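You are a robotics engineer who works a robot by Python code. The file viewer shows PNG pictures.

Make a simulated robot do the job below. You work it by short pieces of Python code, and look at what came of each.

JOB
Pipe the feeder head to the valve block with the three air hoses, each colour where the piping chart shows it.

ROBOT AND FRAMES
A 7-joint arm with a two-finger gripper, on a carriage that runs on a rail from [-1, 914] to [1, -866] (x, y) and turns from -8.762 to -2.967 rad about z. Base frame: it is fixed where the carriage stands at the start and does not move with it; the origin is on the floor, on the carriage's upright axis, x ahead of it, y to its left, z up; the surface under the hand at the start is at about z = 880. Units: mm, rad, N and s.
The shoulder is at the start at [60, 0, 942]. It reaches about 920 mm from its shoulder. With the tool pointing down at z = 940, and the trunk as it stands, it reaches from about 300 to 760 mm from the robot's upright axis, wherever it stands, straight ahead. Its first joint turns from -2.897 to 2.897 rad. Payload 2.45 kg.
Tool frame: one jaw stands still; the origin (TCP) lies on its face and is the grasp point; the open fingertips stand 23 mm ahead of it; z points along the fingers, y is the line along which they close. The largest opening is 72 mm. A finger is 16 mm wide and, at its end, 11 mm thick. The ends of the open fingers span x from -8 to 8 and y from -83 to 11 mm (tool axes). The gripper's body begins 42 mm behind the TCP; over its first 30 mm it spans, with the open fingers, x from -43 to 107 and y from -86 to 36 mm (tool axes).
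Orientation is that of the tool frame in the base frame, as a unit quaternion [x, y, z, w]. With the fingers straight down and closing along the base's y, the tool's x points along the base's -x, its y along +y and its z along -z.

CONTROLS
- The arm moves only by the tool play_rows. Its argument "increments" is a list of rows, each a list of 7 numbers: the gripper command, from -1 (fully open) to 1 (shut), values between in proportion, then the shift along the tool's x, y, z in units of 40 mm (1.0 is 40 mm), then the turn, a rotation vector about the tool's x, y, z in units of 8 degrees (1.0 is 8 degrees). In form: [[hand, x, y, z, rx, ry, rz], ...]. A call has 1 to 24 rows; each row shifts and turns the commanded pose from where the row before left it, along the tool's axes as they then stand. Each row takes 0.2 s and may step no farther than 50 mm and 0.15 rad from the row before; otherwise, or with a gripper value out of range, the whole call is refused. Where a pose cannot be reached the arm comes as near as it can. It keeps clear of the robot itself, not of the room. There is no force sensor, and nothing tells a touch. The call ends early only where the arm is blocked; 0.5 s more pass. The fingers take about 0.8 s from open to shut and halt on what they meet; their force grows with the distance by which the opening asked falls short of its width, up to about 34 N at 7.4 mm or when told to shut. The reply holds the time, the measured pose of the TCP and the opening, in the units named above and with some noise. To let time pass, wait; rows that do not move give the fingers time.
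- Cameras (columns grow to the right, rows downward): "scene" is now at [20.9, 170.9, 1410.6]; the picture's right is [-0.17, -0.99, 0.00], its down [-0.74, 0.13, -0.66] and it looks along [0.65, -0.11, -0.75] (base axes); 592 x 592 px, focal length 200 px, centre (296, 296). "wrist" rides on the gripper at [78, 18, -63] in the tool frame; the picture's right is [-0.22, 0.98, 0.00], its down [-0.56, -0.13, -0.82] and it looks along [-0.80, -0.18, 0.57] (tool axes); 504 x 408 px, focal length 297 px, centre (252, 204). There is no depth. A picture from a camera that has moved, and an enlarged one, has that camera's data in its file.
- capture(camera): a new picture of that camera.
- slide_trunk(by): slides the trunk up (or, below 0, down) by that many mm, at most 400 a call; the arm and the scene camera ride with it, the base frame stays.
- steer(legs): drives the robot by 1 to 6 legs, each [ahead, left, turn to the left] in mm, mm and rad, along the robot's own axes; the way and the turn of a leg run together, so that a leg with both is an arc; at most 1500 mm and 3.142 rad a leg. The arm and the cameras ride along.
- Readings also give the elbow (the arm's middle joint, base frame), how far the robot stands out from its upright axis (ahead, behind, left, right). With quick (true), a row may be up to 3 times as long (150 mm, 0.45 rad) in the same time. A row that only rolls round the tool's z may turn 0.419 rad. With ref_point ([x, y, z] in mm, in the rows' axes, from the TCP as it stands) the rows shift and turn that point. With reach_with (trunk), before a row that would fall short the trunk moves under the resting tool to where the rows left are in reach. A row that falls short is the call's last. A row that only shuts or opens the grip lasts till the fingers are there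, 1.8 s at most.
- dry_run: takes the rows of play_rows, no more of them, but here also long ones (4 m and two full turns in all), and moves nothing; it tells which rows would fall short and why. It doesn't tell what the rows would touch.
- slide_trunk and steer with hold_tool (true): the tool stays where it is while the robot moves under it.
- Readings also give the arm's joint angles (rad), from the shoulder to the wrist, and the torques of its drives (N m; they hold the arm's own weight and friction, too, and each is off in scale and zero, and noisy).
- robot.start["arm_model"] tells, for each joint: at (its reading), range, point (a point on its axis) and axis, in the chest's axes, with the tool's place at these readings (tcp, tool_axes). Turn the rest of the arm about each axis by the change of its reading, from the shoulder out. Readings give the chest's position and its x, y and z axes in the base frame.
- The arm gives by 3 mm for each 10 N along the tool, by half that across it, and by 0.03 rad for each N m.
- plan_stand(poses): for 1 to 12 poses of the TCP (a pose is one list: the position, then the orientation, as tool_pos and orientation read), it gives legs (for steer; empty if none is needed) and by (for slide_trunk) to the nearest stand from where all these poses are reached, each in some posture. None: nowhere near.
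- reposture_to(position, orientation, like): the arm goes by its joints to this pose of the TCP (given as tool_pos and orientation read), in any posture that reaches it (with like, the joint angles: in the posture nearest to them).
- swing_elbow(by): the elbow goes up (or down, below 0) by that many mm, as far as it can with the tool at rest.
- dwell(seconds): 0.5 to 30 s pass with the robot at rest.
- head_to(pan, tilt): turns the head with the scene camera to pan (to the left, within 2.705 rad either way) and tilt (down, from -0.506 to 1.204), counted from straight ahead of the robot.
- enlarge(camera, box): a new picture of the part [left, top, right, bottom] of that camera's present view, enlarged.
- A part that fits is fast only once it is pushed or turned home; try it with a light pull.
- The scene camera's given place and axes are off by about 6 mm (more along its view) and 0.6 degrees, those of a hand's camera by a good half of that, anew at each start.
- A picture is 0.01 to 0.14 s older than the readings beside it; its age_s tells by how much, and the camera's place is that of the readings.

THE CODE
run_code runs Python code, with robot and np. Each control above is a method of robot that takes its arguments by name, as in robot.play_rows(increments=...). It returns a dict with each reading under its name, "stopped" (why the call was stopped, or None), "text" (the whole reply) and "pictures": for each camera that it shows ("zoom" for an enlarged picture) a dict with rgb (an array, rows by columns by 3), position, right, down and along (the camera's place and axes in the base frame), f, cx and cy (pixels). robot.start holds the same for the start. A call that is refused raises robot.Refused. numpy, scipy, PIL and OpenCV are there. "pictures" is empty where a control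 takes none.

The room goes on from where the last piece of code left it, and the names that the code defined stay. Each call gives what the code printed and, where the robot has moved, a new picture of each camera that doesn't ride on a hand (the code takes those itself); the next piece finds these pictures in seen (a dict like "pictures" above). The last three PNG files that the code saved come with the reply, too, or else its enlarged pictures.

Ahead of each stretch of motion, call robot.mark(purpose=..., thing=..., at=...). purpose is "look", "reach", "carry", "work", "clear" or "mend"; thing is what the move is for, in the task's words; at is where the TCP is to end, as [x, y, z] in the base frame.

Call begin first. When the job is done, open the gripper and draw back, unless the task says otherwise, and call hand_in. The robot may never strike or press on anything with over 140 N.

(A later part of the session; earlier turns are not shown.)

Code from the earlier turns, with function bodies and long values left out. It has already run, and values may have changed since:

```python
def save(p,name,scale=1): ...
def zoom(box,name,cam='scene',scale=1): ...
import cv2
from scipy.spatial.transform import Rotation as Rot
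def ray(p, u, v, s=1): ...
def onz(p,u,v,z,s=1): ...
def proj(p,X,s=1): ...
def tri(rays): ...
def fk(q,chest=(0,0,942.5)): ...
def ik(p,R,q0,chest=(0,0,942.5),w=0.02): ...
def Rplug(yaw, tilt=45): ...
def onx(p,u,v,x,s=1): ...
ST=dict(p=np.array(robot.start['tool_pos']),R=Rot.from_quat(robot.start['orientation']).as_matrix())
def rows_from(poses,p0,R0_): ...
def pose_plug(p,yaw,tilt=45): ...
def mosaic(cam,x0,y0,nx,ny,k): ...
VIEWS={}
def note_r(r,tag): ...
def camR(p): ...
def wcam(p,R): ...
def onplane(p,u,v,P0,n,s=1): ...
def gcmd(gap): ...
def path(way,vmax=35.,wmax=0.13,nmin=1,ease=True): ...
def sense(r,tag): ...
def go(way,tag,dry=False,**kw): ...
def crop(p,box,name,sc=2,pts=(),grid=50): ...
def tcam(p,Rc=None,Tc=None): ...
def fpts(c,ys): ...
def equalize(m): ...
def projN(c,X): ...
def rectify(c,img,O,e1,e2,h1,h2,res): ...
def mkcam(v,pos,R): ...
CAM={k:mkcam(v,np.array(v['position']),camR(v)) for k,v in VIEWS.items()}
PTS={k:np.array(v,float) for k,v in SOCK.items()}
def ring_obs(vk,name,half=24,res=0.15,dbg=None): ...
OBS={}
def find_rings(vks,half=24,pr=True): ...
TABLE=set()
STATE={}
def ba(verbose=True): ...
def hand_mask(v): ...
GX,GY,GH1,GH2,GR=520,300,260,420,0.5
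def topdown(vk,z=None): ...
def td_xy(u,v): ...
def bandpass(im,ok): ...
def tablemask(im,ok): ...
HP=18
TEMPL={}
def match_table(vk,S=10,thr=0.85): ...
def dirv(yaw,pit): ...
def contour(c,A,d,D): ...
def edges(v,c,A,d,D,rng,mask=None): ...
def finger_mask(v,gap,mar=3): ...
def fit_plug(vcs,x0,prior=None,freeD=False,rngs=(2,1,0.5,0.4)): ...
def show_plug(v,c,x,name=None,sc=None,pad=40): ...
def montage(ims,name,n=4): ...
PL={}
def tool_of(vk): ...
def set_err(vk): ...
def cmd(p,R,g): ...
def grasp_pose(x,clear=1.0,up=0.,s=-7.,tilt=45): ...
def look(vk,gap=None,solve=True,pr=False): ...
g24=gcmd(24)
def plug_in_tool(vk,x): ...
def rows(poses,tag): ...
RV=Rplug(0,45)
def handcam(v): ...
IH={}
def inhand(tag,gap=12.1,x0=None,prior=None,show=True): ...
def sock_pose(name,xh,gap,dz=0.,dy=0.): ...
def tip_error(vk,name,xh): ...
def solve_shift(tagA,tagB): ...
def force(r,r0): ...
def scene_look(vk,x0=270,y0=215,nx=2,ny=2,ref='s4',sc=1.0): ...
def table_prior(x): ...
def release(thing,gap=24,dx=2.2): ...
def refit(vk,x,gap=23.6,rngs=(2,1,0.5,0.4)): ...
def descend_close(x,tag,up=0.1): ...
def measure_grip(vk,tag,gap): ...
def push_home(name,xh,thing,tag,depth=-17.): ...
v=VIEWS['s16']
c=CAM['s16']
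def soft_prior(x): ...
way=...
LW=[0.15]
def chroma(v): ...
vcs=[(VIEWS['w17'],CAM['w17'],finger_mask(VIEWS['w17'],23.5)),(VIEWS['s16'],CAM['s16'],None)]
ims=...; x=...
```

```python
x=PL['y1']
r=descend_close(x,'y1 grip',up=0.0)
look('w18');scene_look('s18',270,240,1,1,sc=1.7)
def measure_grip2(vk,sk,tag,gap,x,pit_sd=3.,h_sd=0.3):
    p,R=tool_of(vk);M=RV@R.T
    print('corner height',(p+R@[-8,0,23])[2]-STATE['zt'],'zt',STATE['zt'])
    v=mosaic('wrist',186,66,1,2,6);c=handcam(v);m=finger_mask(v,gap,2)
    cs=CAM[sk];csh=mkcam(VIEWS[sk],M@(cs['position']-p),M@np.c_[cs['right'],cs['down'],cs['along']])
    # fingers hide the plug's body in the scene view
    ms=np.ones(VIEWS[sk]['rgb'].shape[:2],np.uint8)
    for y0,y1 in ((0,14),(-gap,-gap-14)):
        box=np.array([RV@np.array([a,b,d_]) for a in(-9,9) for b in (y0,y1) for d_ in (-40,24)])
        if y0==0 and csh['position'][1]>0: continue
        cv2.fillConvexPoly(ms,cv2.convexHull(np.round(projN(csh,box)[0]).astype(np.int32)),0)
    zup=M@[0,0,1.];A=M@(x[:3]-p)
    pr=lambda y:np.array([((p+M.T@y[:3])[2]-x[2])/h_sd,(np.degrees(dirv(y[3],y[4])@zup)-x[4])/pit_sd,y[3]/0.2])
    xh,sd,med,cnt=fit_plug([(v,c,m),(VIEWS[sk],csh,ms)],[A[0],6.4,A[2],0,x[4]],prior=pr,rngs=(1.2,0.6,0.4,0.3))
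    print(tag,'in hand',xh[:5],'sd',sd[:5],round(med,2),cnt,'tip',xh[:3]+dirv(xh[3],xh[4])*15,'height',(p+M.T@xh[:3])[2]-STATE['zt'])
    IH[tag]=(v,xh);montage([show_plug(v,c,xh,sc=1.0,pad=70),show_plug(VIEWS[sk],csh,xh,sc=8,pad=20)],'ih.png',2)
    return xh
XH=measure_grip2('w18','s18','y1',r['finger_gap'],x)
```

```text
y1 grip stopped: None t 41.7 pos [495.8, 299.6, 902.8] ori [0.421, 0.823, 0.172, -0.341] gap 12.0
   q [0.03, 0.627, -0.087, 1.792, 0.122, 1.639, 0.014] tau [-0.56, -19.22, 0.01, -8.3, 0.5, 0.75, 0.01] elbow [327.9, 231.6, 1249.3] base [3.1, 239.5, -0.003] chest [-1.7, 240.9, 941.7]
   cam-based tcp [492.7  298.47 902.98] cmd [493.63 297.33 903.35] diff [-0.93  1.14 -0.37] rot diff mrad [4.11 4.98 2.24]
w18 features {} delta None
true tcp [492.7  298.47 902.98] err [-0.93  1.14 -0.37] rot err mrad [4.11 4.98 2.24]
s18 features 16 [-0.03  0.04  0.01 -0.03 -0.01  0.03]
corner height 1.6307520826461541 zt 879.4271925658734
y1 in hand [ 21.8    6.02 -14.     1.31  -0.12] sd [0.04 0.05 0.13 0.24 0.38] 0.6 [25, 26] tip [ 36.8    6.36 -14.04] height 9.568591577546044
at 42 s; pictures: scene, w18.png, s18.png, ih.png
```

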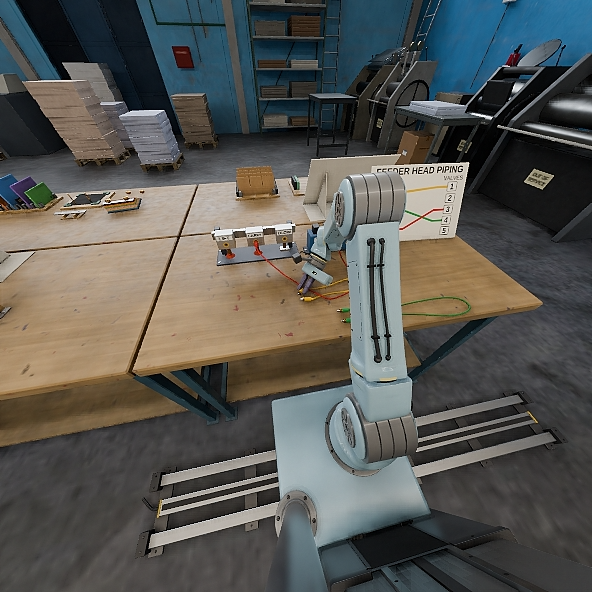

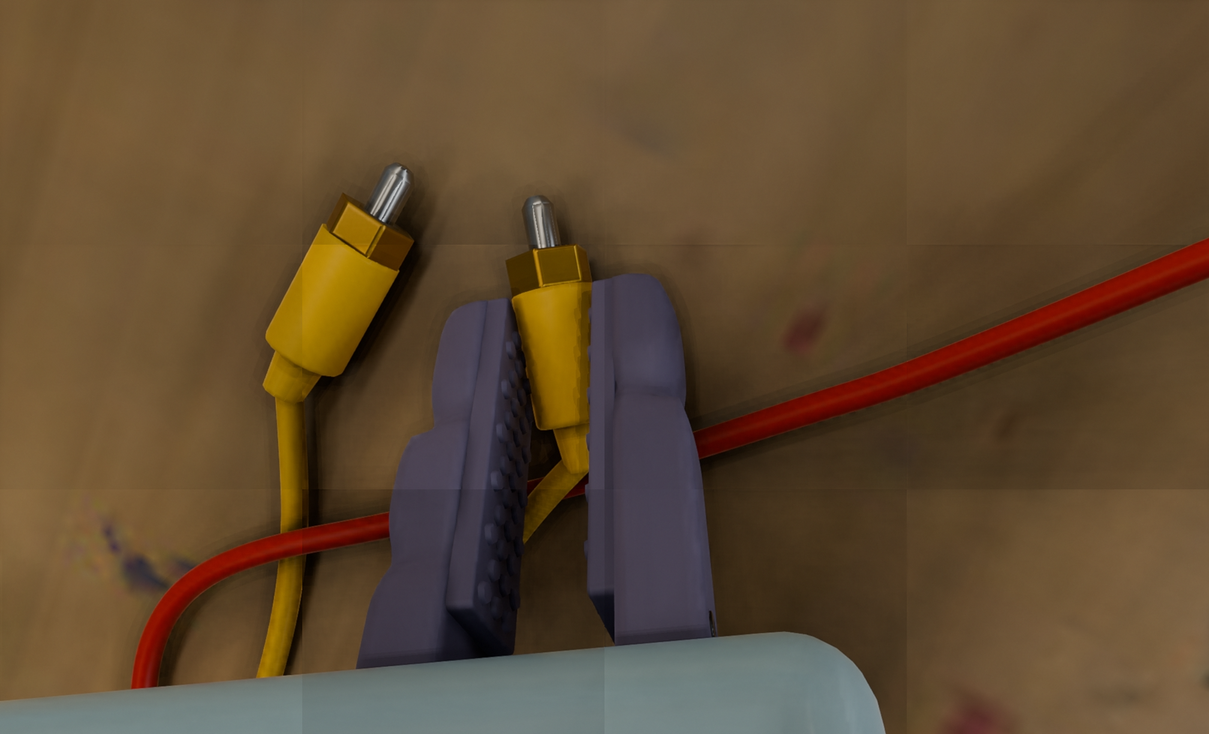

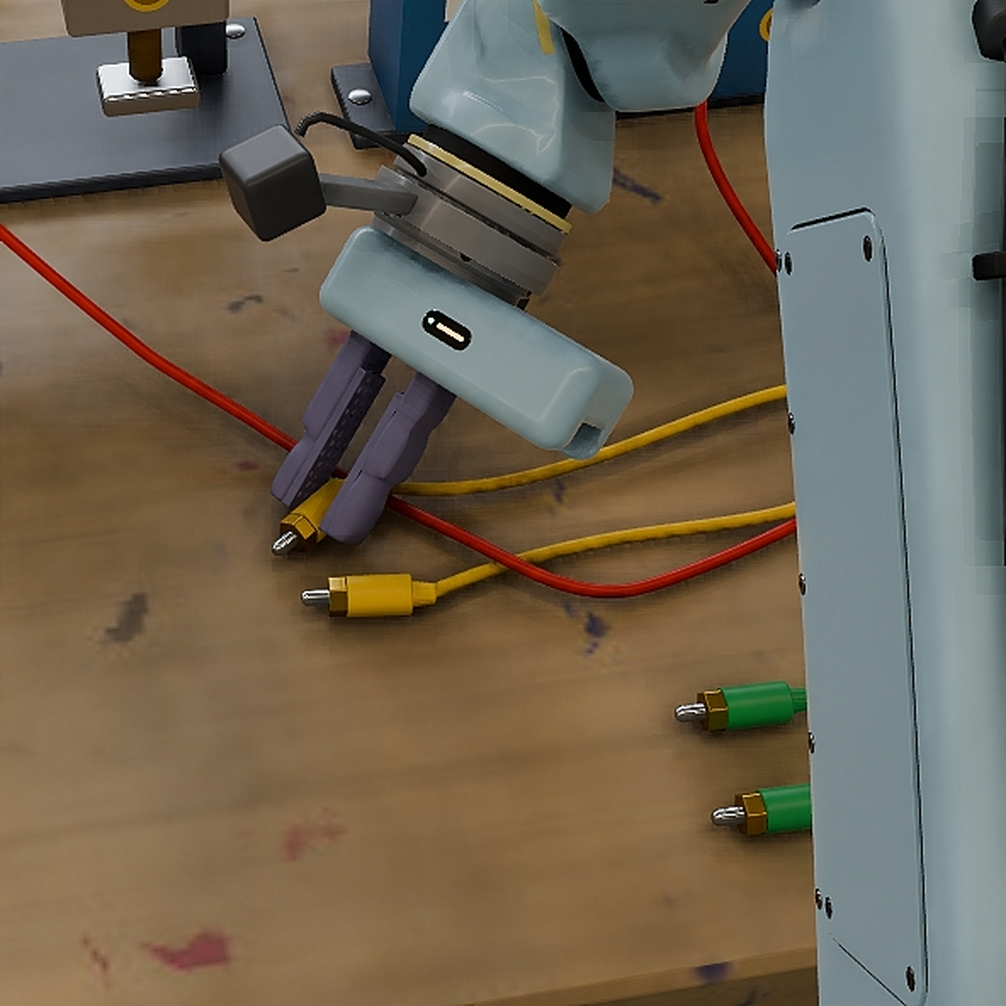

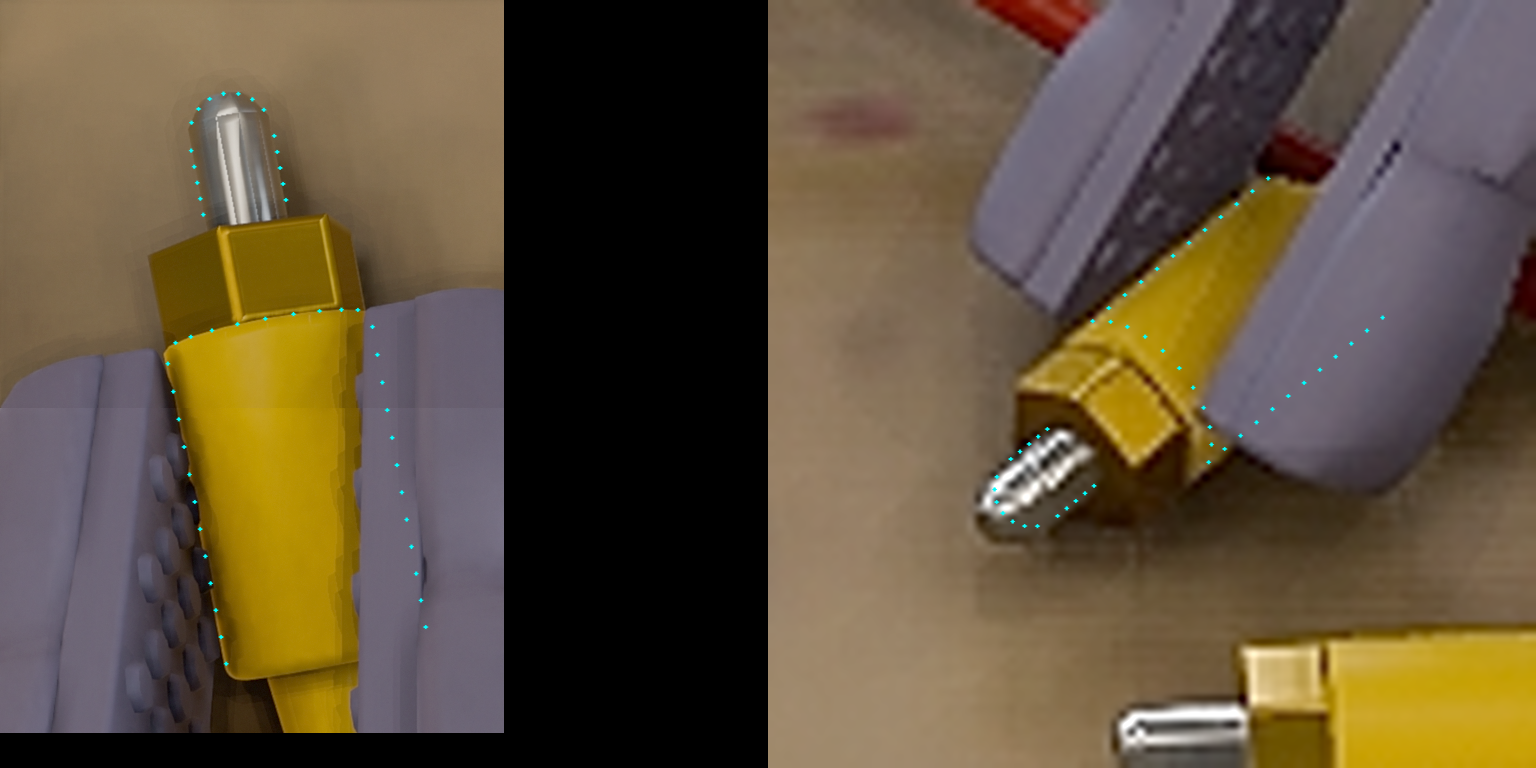

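```python
def add_templates(vk,N=14):
    im,ok=topdown(vk);okr=tablemask(im,ok);B=bandpass(im,okr)
    er=cv2.erode(okr.astype(np.uint8),np.ones((2*HP+1,2*HP+1)))
    eig=sum(cv2.cornerMinEigenVal(B[...,c],15,3) for c in range(3));eig=cv2.GaussianBlur(eig,(0,0),4)*er
    mx=cv2.dilate(eig,np.ones((31,31)));vv,uu=np.where((eig==mx)&(eig>0));o=np.argsort(-eig[vv,uu])[:N]
    for u,v in zip(uu[o],vv[o]):
        X=np.r_[td_xy(u,v),STATE['zt']]
        if any(np.linalg.norm(PTS[n]-X)<6 and (vk,n) in OBS for n in TEMPL): continue
        n='t%d'%len(TEMPL);PTS[n]=X;TABLE.add(n);c=CAM[vk];OBS[(vk,n)]=(proj(c,X),0.15*c['f']/((X-c['position'])@c['along']));TEMPL[n]=B[v-HP:v+HP+1,u-HP:u+HP+1].copy();SRC[n]=vk
SRC={n:'s1' for n in TEMPL}
def match_table(vk,S=10,thr=0.85):
    im,ok=topdown(vk);ok=tablemask(im,ok);B=bandpass(im,ok);cnt=0
    for n,T in TEMPL.items():
        if SRC[n]==vk: continue
        OBS.pop((vk,n),None)
        X=PTS[n];u=int(round((GY+GH2-X[1])/GR));v=int(round((GX+GH1-X[0])/GR))
        if u<HP+S or v<HP+S or u>=B.shape[1]-HP-S or v>=B.shape[0]-HP-S: continue
        if ok[v-HP:v+HP+1,u-HP:u+HP+1].mean()<0.85 or not ok[v-9:v+10,u-9:u+10].all(): continue
        m=cv2.matchTemplate(B[v-HP-S:v+HP+S+1,u-HP-S:u+HP+S+1],T,cv2.TM_CCOEFF_NORMED)
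        j,i=np.unravel_index(m.argmax(),m.shape)
        if m[j,i]<thr or i in(0,2*S) or j in(0,2*S): continue
        g=np.array([m[j,i+1]-m[j,i-1],m[j+1,i]-m[j-1,i]])/2
        Hh=np.array([[m[j,i+1]-2*m[j,i]+m[j,i-1],(m[j+1,i+1]-m[j+1,i-1]-m[j-1,i+1]+m[j-1,i-1])/4],[0,m[j+1,i]-2*m[j,i]+m[j-1,i]]]);Hh[1,0]=Hh[0,1]
        if np.linalg.eigvalsh(-Hh)[0]<0.004: continue
        d=-np.linalg.solve(Hh,g)
        if np.abs(d).max()>1.2: continue
        Xo=np.r_[td_xy(u+i-S+d[0],v+j-S+d[1]),STATE['zt']];c=CAM[vk]
        OBS[(vk,n)]=(proj(c,Xo),max(0.6,(0.12+1.5*(1-m[j,i]))*c['f']/((Xo-c['position'])@c['along'])));cnt+=1
    return cnt
def plug_feature(name,x,vgs):
    PTS[name]=x[:3].copy()
    for vk,gap in vgs:
        v=VIEWS[vk];c=CAM[vk]
        y,sd,med,cnt=fit_plug([(v,c,finger_mask(v,gap) if gap else None)],x[:5],prior=lambda y:np.array([(y[2]-x[2])/0.3,(y[4]-x[4])/0.3,(y[3]-x[3])/0.5]),rngs=(2.5,1.5,0.8,0.5))
        OBS[(vk,name)]=(proj(c,y[:3]),max(0.5,0.1*c['f']/np.linalg.norm(y[:3]-c['position'])));print(vk,y[:5],round(med,2))
add_templates('w17');print(match_table('w18'),match_table('s18'),match_table('s1'))
plug_feature('y2A',PL['y2'],[('w17',23.5),('w18',12),('s16',0),('s18',0)])
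ba(False);print(match_table('w18'));ba(False)
for vk in('w17','w18'): print(vk,{n:round(float(e),1) for (k,n),e in STATE['res'].items() if k==vk},STATE[vk])
print(PTS['y2A'],STATE['zt']);set_err('w18')
XH=measure_grip2('w18','s18','y1',r['finger_gap'],x)
```

```text
3 20 3
w17 [443.7  305.78 889.19  82.72  -0.26] 0.54
w18 [442.56 304.6  889.21  82.87  -0.32] 0.45
s16 [442.24 305.58 886.5   82.73  -0.33] 0.4
s18 [442.59 305.55 886.53  82.66  -0.33] 0.71
3
w17 {'t2': 0.3, 't75': 0.3, 't90': 0.1, 't91': 0.5, 't92': 1.0, 't94': 0.4, 't99': 0.5, 'y2A': 1.0} [-0.04 -0.81  0.47 -0.18  0.13  0.34]
w18 {'t91': 0.6, 't92': 0.8, 't94': 0.9, 'y2A': 0.9} [ 1.04  0.96 -0.37  0.26 -0.35  0.31]
[442.33 305.33 886.6 ] 879.6344440513867
true tcp [493.74 299.43 902.61] err [ 0.11  2.1  -0.74] rot err mrad [4.36 4.63 2.55]
corner height 1.0547879870895258 zt 879.6344440513867
y1 in hand [ 21.72   6.45 -15.58   0.83  -2.56] sd [0.07 0.05 0.13 0.28 0.56] 0.38 [20, 31] tip [ 36.71   6.66 -16.25] height 7.420504737845931
at 42 s; pictures: ih.png
```

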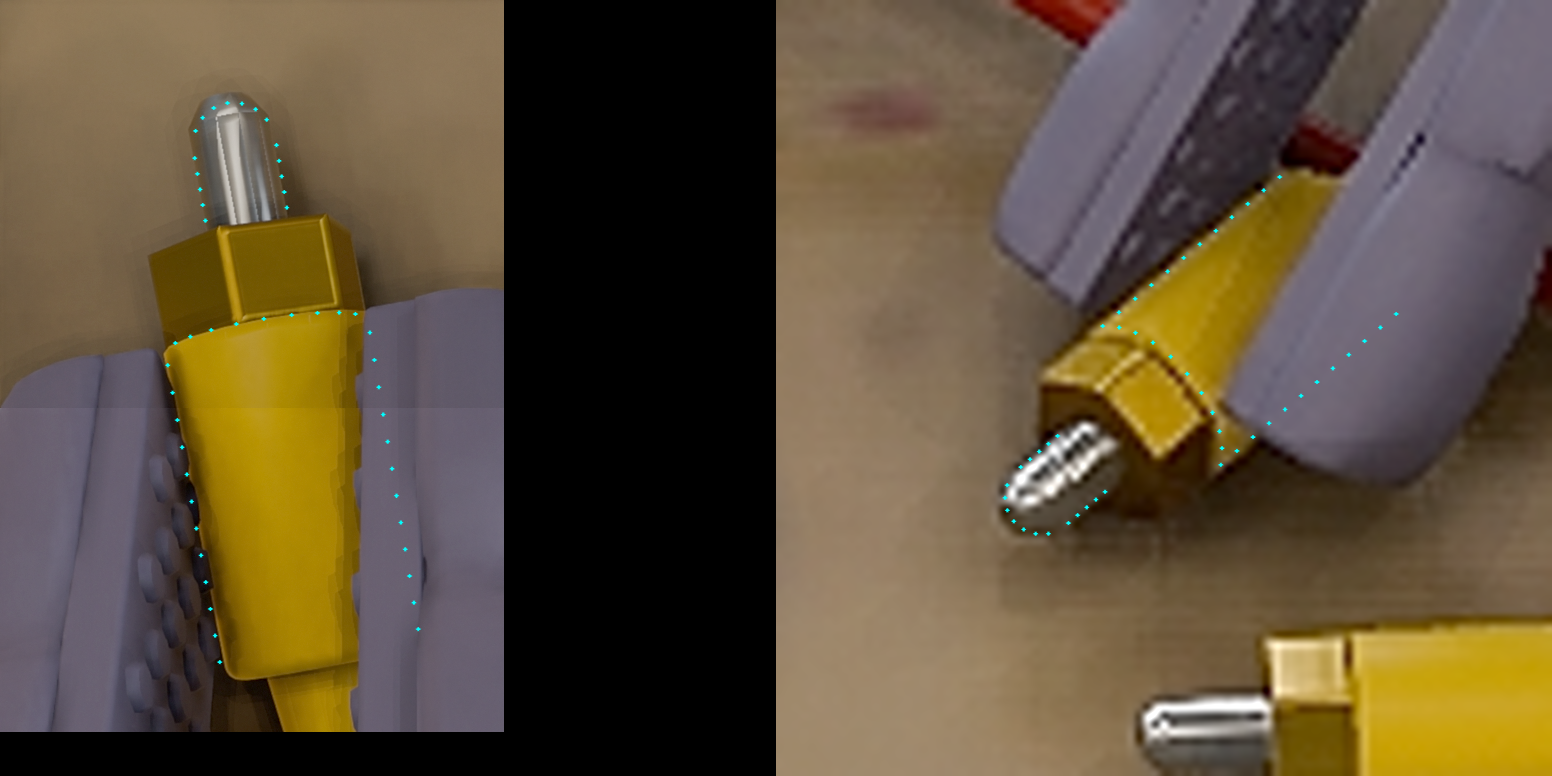

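```python
XH[1]=6.5;XH[3]=0;XH[4]=-2.2
p,R=tool_of('w18');pe,Re=sock_pose('v1',XH,6)
ST['ep']=np.array([0.4,1.7,-1.1]);ST['eR']=Rot.from_rotvec([0.003,0.002,0.004]).as_matrix()
way=[cmd(p+[0,0,24],Rplug(124),1),cmd((535,258,945),Rplug(80),1),cmd((590,213,946),Rplug(25,46),1),cmd(pe+[-18,0,1],Rot.from_euler('z',3,degrees=True).as_matrix()@Re,1),cmd(pe+[-7,0,0],Re,1),cmd(pe,Re,1)]
print(go(way,'',dry=True,vmax=28,wmax=0.14))
robot.mark(purpose='carry',thing='yellow air hose, plug to valve 1',at=[float(a) for a in sock_pose('v1',XH,-9)[0]])
r=go(way,'y1 to v1',vmax=28,wmax=0.14)
look('w19',pr=True);tip_error('w19','v1',XH)
def recheck(tag,gap,xh):
    IH[tag+'c']=(mosaic('wrist',186,66,1,2,6),xh);solve_shift(tag,tag+'c')
recheck('y1',r['finger_gap'],XH)
```

```text
(18, 'every row is in reach')
y1 to v1 stopped: None t 45.8 pos [641.1, 196.7, 940.3] ori [0.915, -0.003, 0.403, 0.003] gap 12.0
   q [-0.351, 0.525, -0.588, 1.993, 1.953, 0.401, 1.061] tau [-0.89, -16.43, -1.64, -10.17, 0.43, 0.62, 0.06] elbow [284.3, 303.0, 1277.0] base [3.1, 239.5, -0.003] chest [-1.8, 240.8, 941.7]
   cam-based tcp [641.21 198.   940.29] cmd [641.57 196.46 940.53] diff [-0.36  1.53 -0.24] rot diff mrad [-0.28 -0.12 -1.77]
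w19 v1 [879.54 258.65] r 10.06 [ 0.   -0.03] 0.018 120 [685.29 204.73 924.72]
w19 v2 [1354.15  151.38] r 10.06 [-0.01 -0.02] 0.019 120 [685.36 159.71 924.74]
w19 features {'t3': 0.1, 't39': 0.2, 't4': 0.2, 't90': 0.5, 'v1': 0.3, 'v2': 0.3} delta [-0.59 -0.2  -0.49 -0.51 -0.32 -0.33]
true tcp [640.62 197.8  939.8 ] err [-0.95  1.34 -0.73] rot err mrad [-0.8  -0.44 -2.1 ]
tip minus socket [-7.29 -0.65  0.39] yaw -0.35 pitch 0.14
shift px (15/mm) [(2, 0, 0.94), (0, -1, 0.71)]
at 46 s; pictures: scene, w19.png
```

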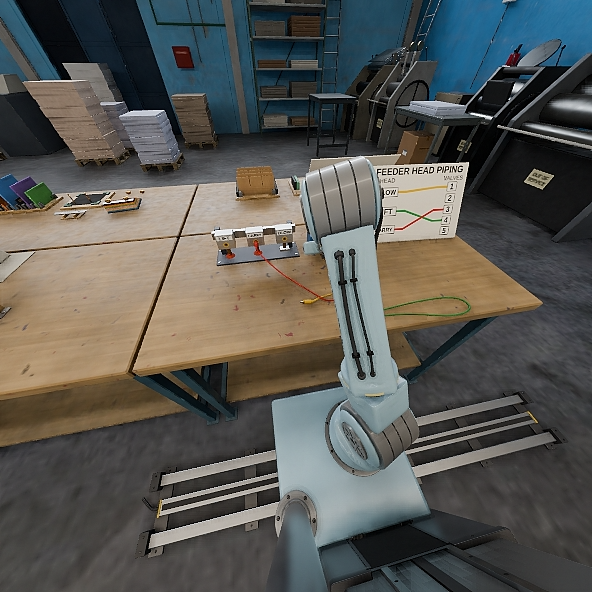

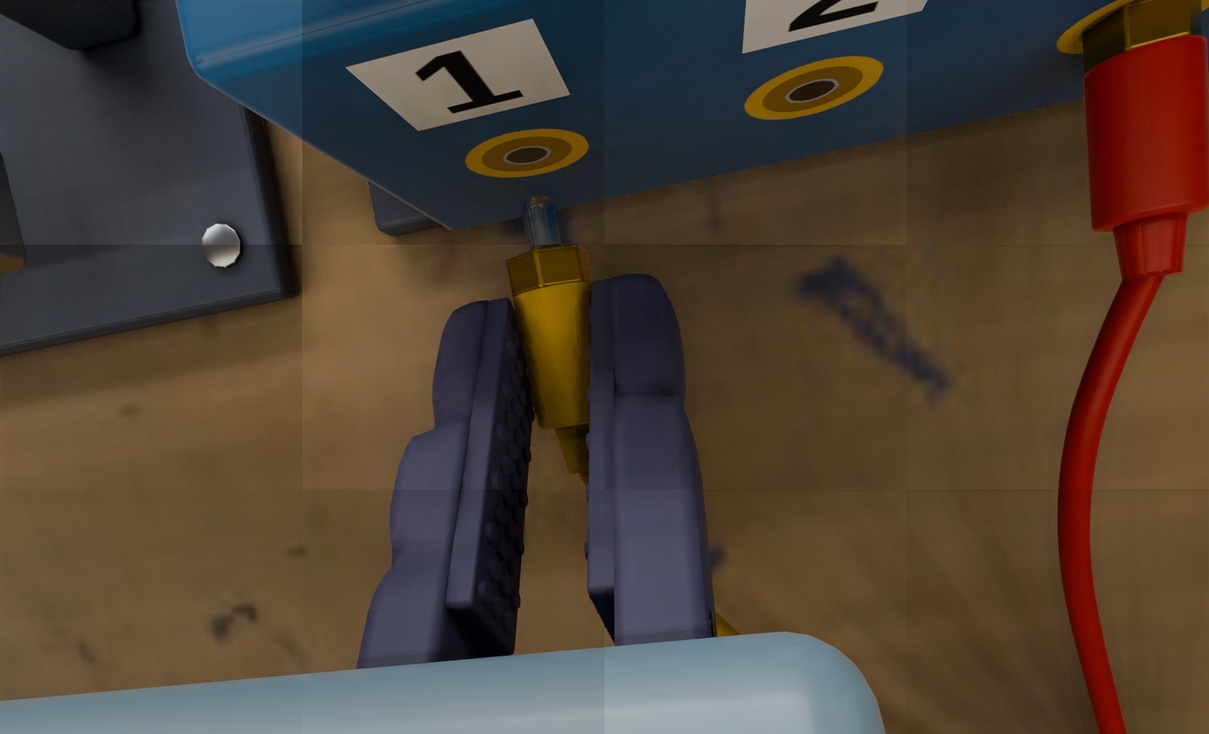

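```python
r_free=r;EPX=ST['ep'][0]
r=push_home('v1',XH,'yellow air hose, push plug home in valve 1','y1 push');force(r,r_free)
look('w20');tip_error('w20','v1',XH)
zoom([170,70,275,155],'a.png','wrist',2);
```

```text
y1 push stopped: None t 47.6 pos [657.3, 198.4, 940.0] ori [0.919, 0.001, 0.394, -0.001] gap 12.0
   q [-0.283, 0.543, -0.508, 1.92, 1.81, 0.358, 1.213] tau [-1.28, -17.09, -0.68, -21.47, 1.95, 1.16, 0.06] elbow [292.4, 288.6, 1273.7] base [3.1, 239.5, -0.003] chest [-1.8, 241.9, 942.6]
   cam-based tcp [657.48 198.66 940.15] cmd [665.94 196.86 940.21] diff [-8.46  1.81 -0.05] rot diff mrad [ 2.31 16.91  2.53]
force by the hand about [31.6  -1.71 -0.31]
w20 features {'t3': 0.1, 't30': 0.5, 't4': 0.3, 'v2': 0.1} delta [-0.1  -0.47 -0.11  0.01 -0.13 -0.33]
true tcp [657.36 198.19 940.04] err [-8.58  1.34 -0.16] rot err mrad [ 2.35 16.96  2.36]
tip minus socket [ 9.06  0.22 -0.08] yaw 0.26 pitch -1.00
at 48 s; pictures: scene, w20.png, a.png
```

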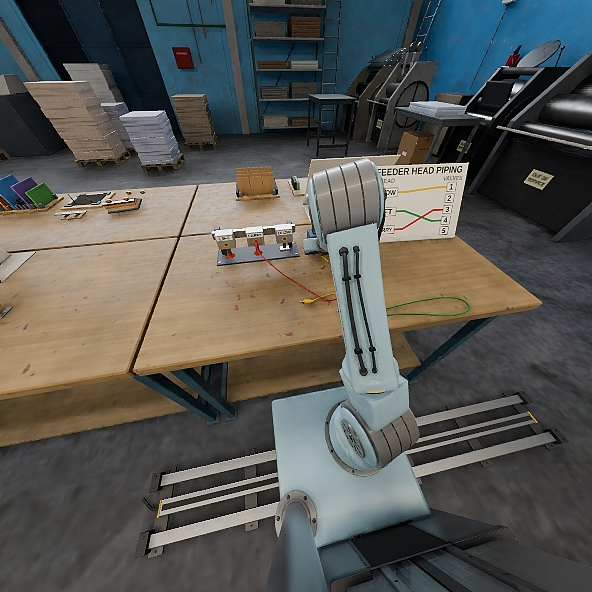

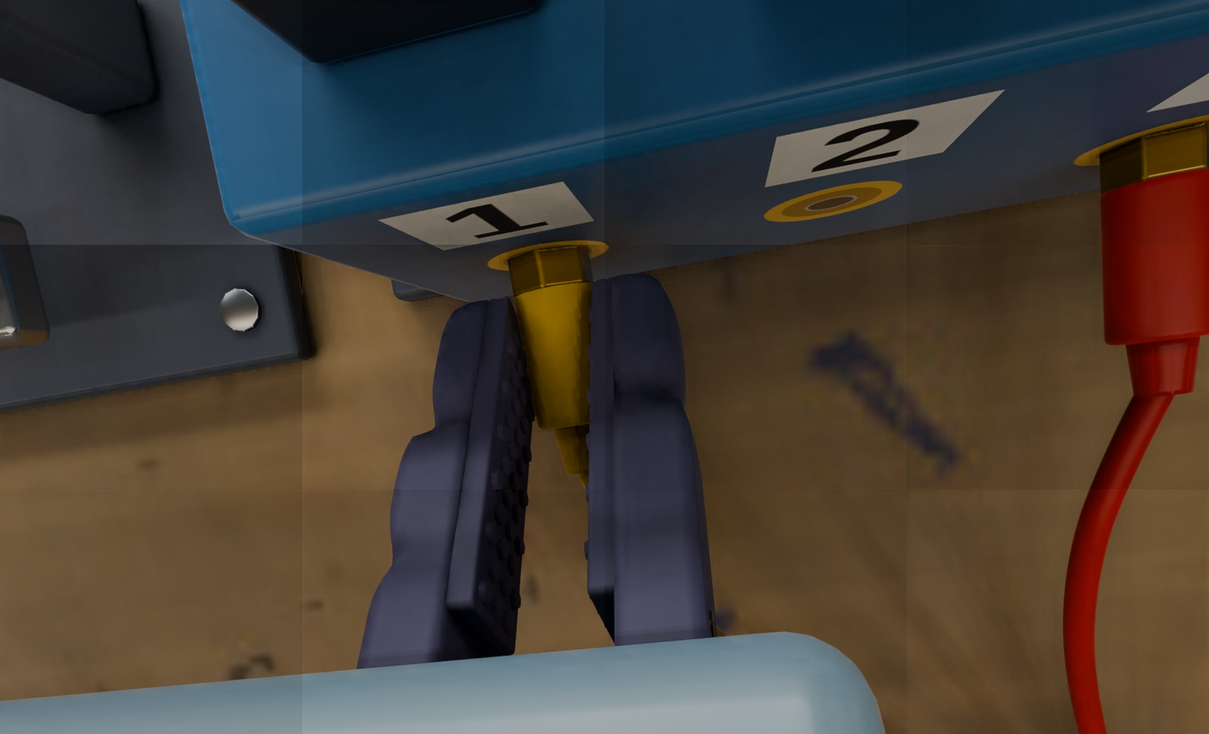

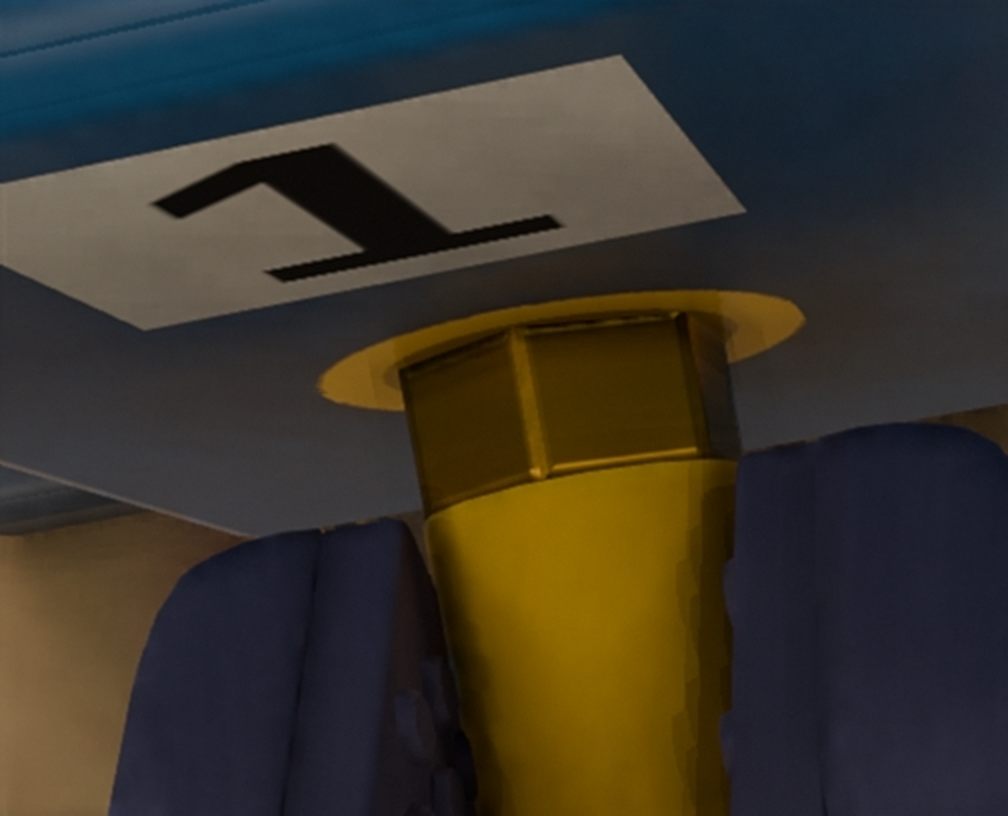

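```python
robot.mark(purpose='work',thing='yellow air hose, light pull on the plug in valve 1',at=[657,198,940])
r=go([(ST['p']+[-10.8,0,0],ST['R'],1)],'y1 pull',vmax=5.5);force(r,r_free)
look('w21');tip_error('w21','v1',XH)
zoom([170,70,275,155],'a.png','wrist',1);
scene_look('s21',260,240,1,1,sc=2)
```

```text
y1 pull stopped: None t 48.6 pos [656.9, 198.6, 939.6] ori [0.917, -0.001, 0.4, 0.0] gap 12.0
   q [-0.305, 0.543, -0.538, 1.936, 1.876, 0.379, 1.148] tau [-1.48, -17.66, -1.45, -7.24, 0.12, 0.51, 0.08] elbow [292.0, 296.0, 1272.2] base [3.1, 239.5, -0.003] chest [0.8, 242.6, 942.3]
   cam-based tcp [657.13 199.19 940.23] cmd [655.14 196.86 940.21] diff [1.99 2.33 0.02] rot diff mrad [ 2.24  1.08 -1.14]
force by the hand about [-10.69   1.51   2.39]
w21 features {'t3': 0.5, 't30': 0.3, 't4': 0.2, 'v2': 0.0} delta [-0.18 -0.72 -0.3  -0.16  0.07 -0.23]
true tcp [656.95 198.47 939.93] err [ 1.82  1.61 -0.28] rot err mrad [ 2.08  1.14 -1.37]
tip minus socket [8.9  0.31 0.34] yaw 0.04 pitch -0.09
s21 features 25 [-0.19  0.06  0.08  0.05 -0.02 -0.1 ]
at 49 s; pictures: scene, w21.png, a.png, s21.png
```

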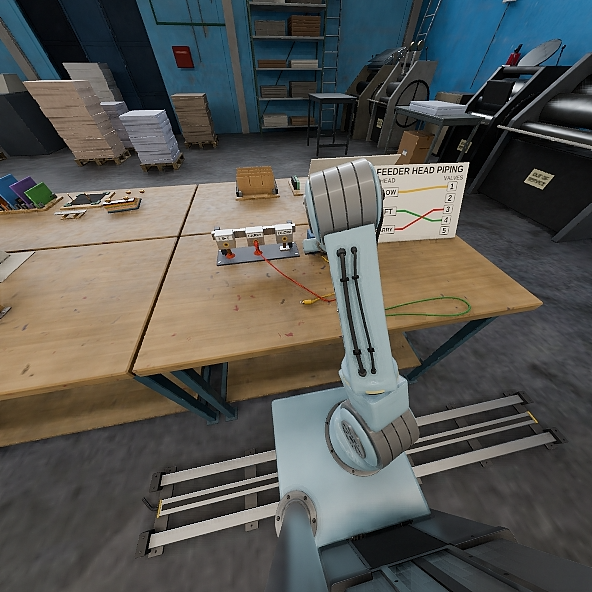

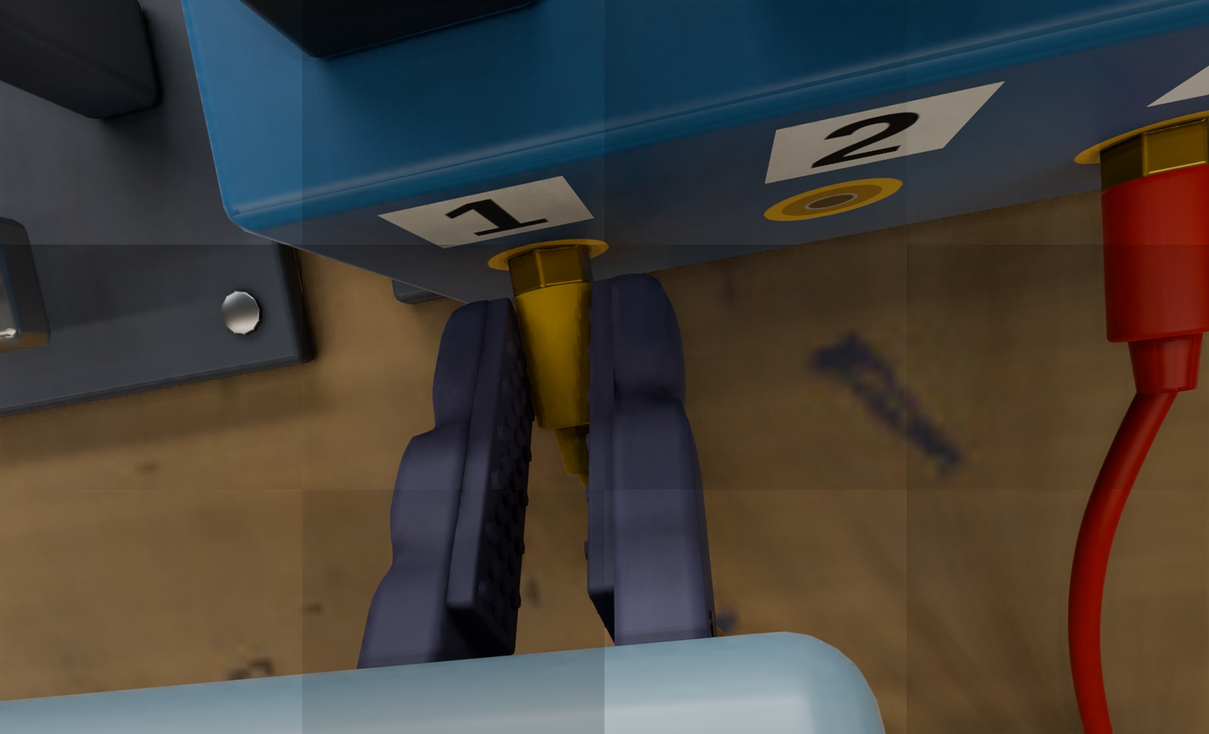

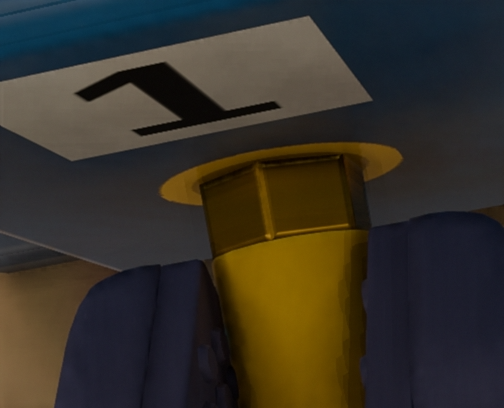

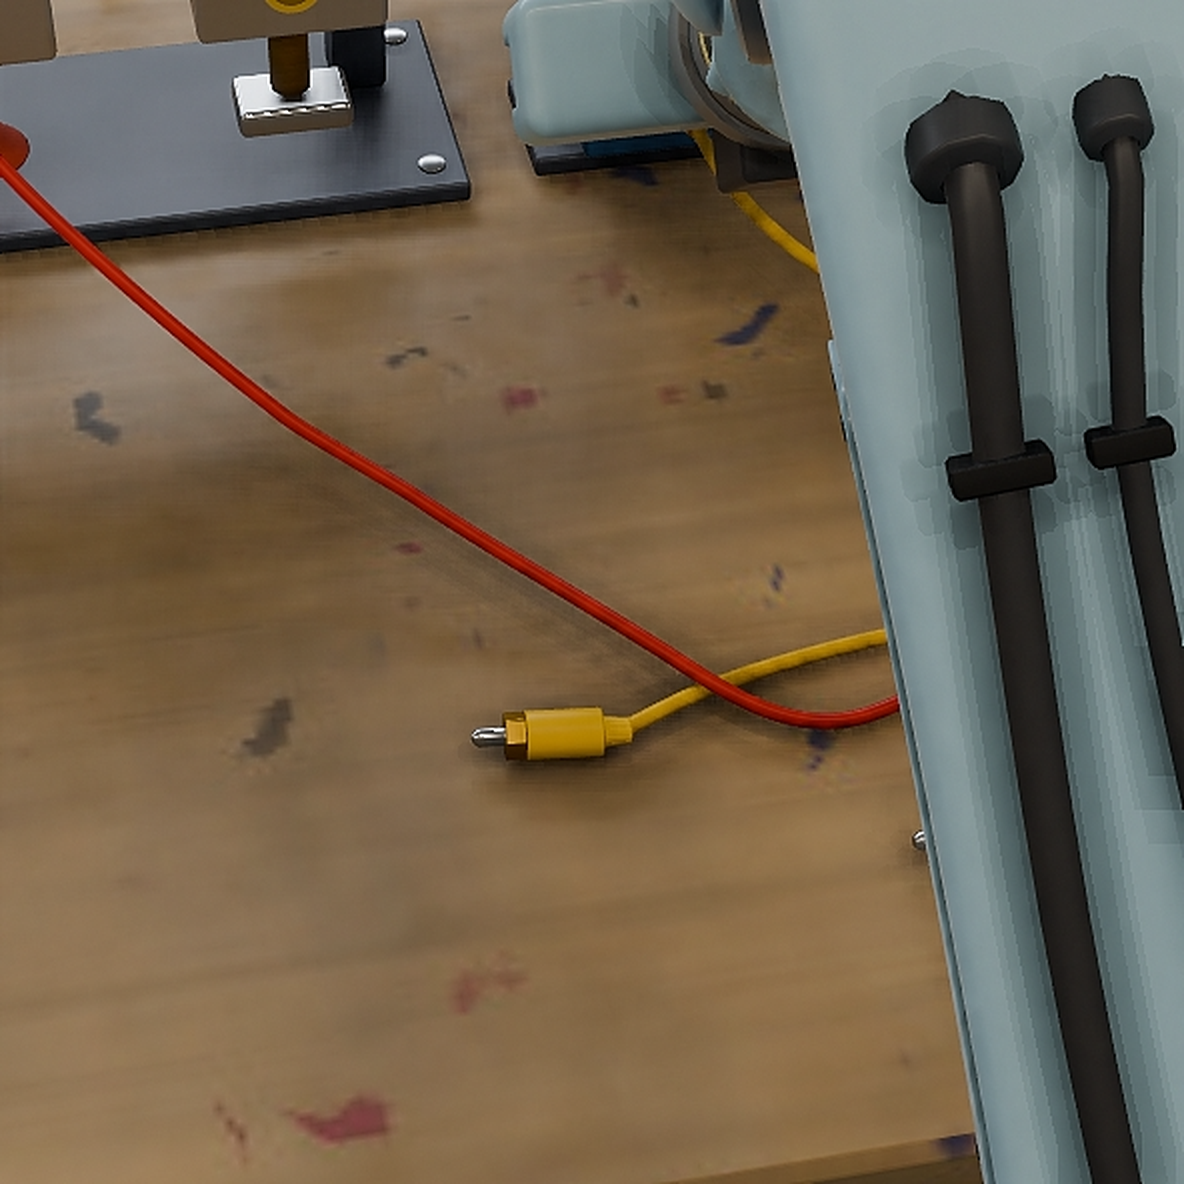

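```python
v=VIEWS['s21'];c=CAM['s21']
A=onz(c,527,735,STATE['zt']+7,2);B=onz(c,603,732,STATE['zt']+7,2)
x,sd,med,cnt=fit_plug([(v,c,None)],list(A)+[np.degrees(np.arctan2(*(A-B)[1::-1])),0],prior=table_prior,rngs=(2,1.5,1,1));print(x[:5],sd[:5],med,cnt);PL['y2']=x
release('yellow air hose, plug in valve 1',dx=2.0)
ST['ep']=np.array([0.2,1.6,-0.8]);ST['eR']=Rot.from_rotvec([0.003,0.003,0.002]).as_matrix()
way=[(ST['p']+[-14,0,16],ST['R'],g24),cmd((540,235,972),Rplug(38),g24),cmd(*grasp_pose(x,6,45),g24),cmd(*grasp_pose(x,3.5,18),g24)]
print(go(way,'',dry=True,vmax=30,wmax=0.14))
robot.mark(purpose='reach',thing='yellow air hose, second plug',at=[float(a) for a in grasp_pose(x)[0]])
r=go(way,'to y2',vmax=30,wmax=0.14)
look('w22');add_templates('w22');print(match_table('s21'),match_table('s1'))
plug_feature('y2B',x,[('w22',23.5),('s21',0)]);ba(False);set_err('w22')
vcs=[(VIEWS['w22'],CAM['w22'],finger_mask(VIEWS['w22'],23.5)),(VIEWS['s21'],CAM['s21'],None)]
x,sd,med,cnt=fit_plug(vcs,x[:5],prior=lambda x:np.array([(x[2]-STATE['zt']-7)/0.3,x[4]/8]),rngs=(2,1,0.6,0.5));print(x[:5],x[2]-STATE['zt'],sd[:5],med,cnt)
montage([show_plug(v,c,x,pad=20) for v,c,m in vcs],'a.png',2)
```

```text
[430.52 308.16 886.77  84.55  -0.02] [0.12 0.12 0.1  0.51 0.3 ] 0.5983908527576809 [48]
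release None 24.1 [653.9, 194.0, 952.2]
(14, 'every row is in reach')
to y2 stopped: None t 53.0 pos [439.6, 284.8, 921.3] ori [0.684, 0.621, 0.285, -0.256] gap 24.1
   q [0.028, 0.368, -0.241, 2.25, 0.724, 1.232, 0.262] tau [-0.35, -14.03, -0.33, -7.54, 0.59, 0.7, 0.11] elbow [241.7, 226.8, 1307.3] base [3.1, 239.5, -0.003] chest [0.4, 242.7, 942.3]
   cam-based tcp [438.84 284.77 919.98] cmd [438.6  282.75 921.47] diff [ 0.24  2.02 -1.49] rot diff mrad [3.24 2.39 2.05]
w22 features {'t32': 0.2, 't33': 0.7, 't36': 0.5} delta [-0.64 -0.02  0.88  0.08  0.06  0.55]
true tcp [438.2  284.75 920.86] err [-0.4   2.   -0.61] rot err mrad [3.33 2.45 2.61]
27 5
w22 [430.37 308.19 886.78  82.96  -0.3 ] 0.98
s21 [430.49 308.22 886.84  84.56  -0.04] 0.58
true tcp [438.22 284.77 920.9 ] err [-0.38  2.01 -0.57] rot err mrad [3.43 2.55 2.77]
[430.4  308.08 886.89  83.28  -1.95] 7.203863760429499 [0.03 0.05 0.09 0.13 0.41] 0.7130939878542588 [37, 45]
at 53 s; pictures: scene, w22.png, a.png
```

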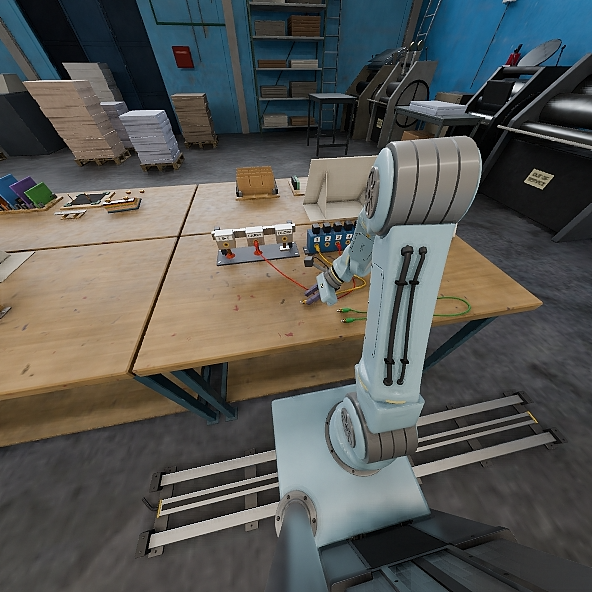

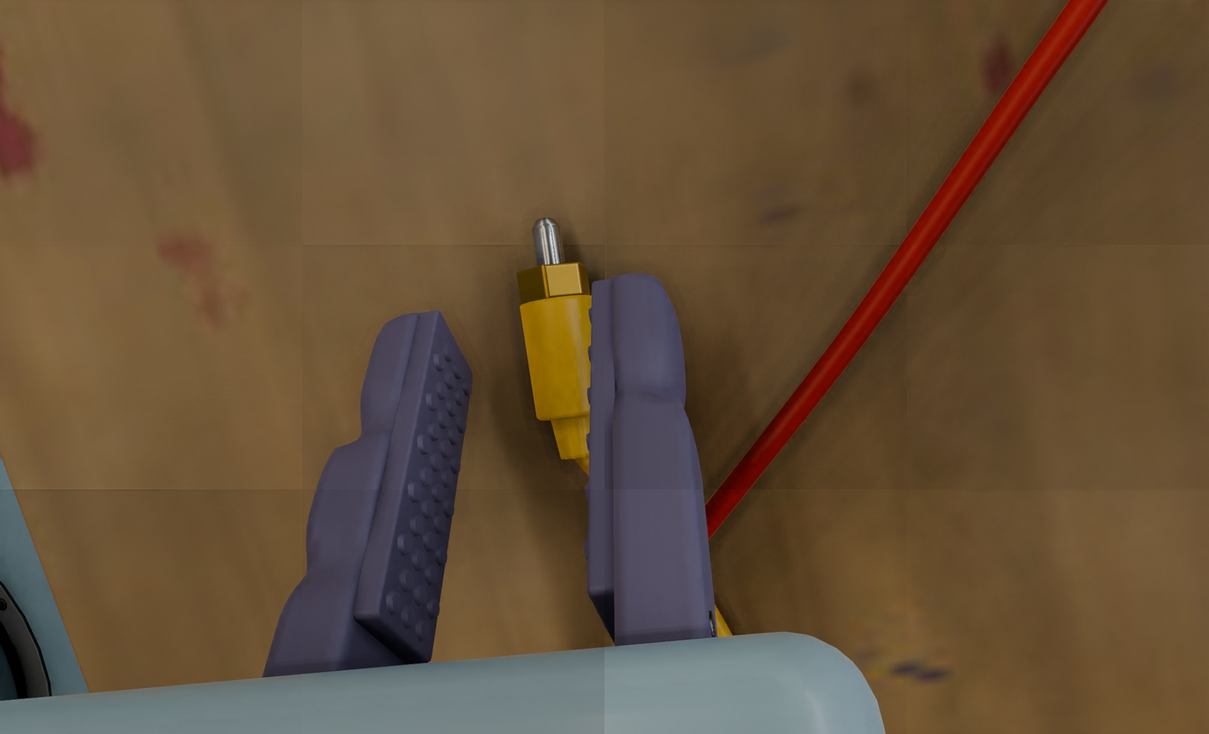

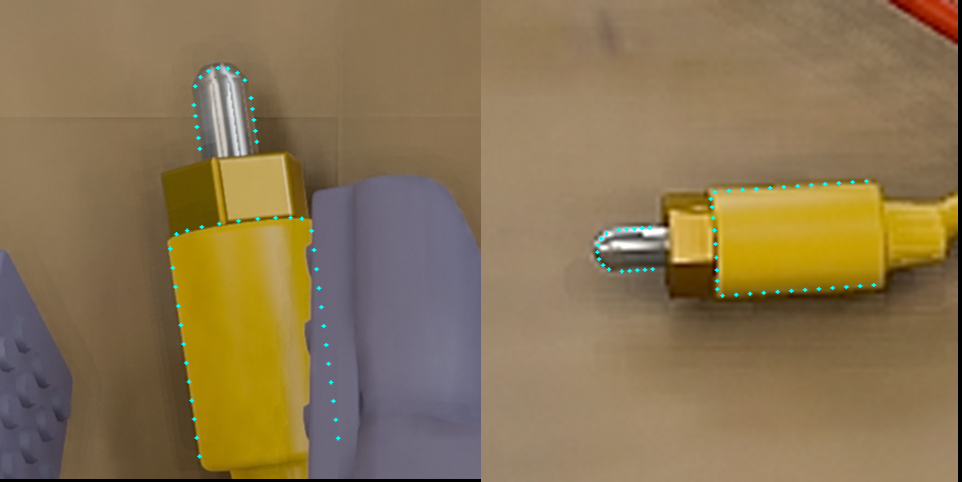

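```python
x[4]=0;x[2]=STATE['zt']+7
r=descend_close(x,'y2 grip',up=0.0)
look('w23');scene_look('s23',270,240,1,1,sc=1.7)
XH=measure_grip2('w23','s23','y2',r['finger_gap'],x,pit_sd=1.5,h_sd=0.15)
```

```text
y2 grip stopped: None t 54.7 pos [436.5, 283.6, 901.8] ori [0.691, 0.613, 0.286, -0.254] gap 12.6
   q [0.035, 0.401, -0.237, 2.281, 0.791, 1.19, 0.215] tau [-0.56, -14.31, -0.1, -6.72, 0.41, 0.79, 0.08] elbow [249.4, 224.3, 1302.9] base [3.1, 239.5, -0.003] chest [0.4, 242.7, 942.3]
   cam-based tcp [435.23 284.19 902.41] cmd [435.84 282.4  903.16] diff [-0.61  1.79 -0.74] rot diff mrad [2.38 2.96 1.63]
w23 features {'t107': 3.6, 't108': 0.8, 't32': 0.8, 't36': 0.5, 't43': 0.6} delta [ 0.   -0.17 -0.33 -0.34 -0.67 -0.18]
true tcp [435.23 284.02 902.09] err [-0.61  1.61 -1.07] rot err mrad [2.04 2.3  1.44]
s23 features 22 [ 0.1   0.09 -0.07 -0.06  0.08 -0.04]
corner height 0.43500679208921156 zt 879.7196901784666
y2 in hand [ 23.64   6.12 -14.94   1.45   0.23] sd [0.07 0.05 0.12 0.3  0.53] 0.6 [26, 30] tip [ 38.63   6.5  -14.88] height 7.394237084808651
at 55 s; pictures: scene, w23.png, s23.png, ih.png
```

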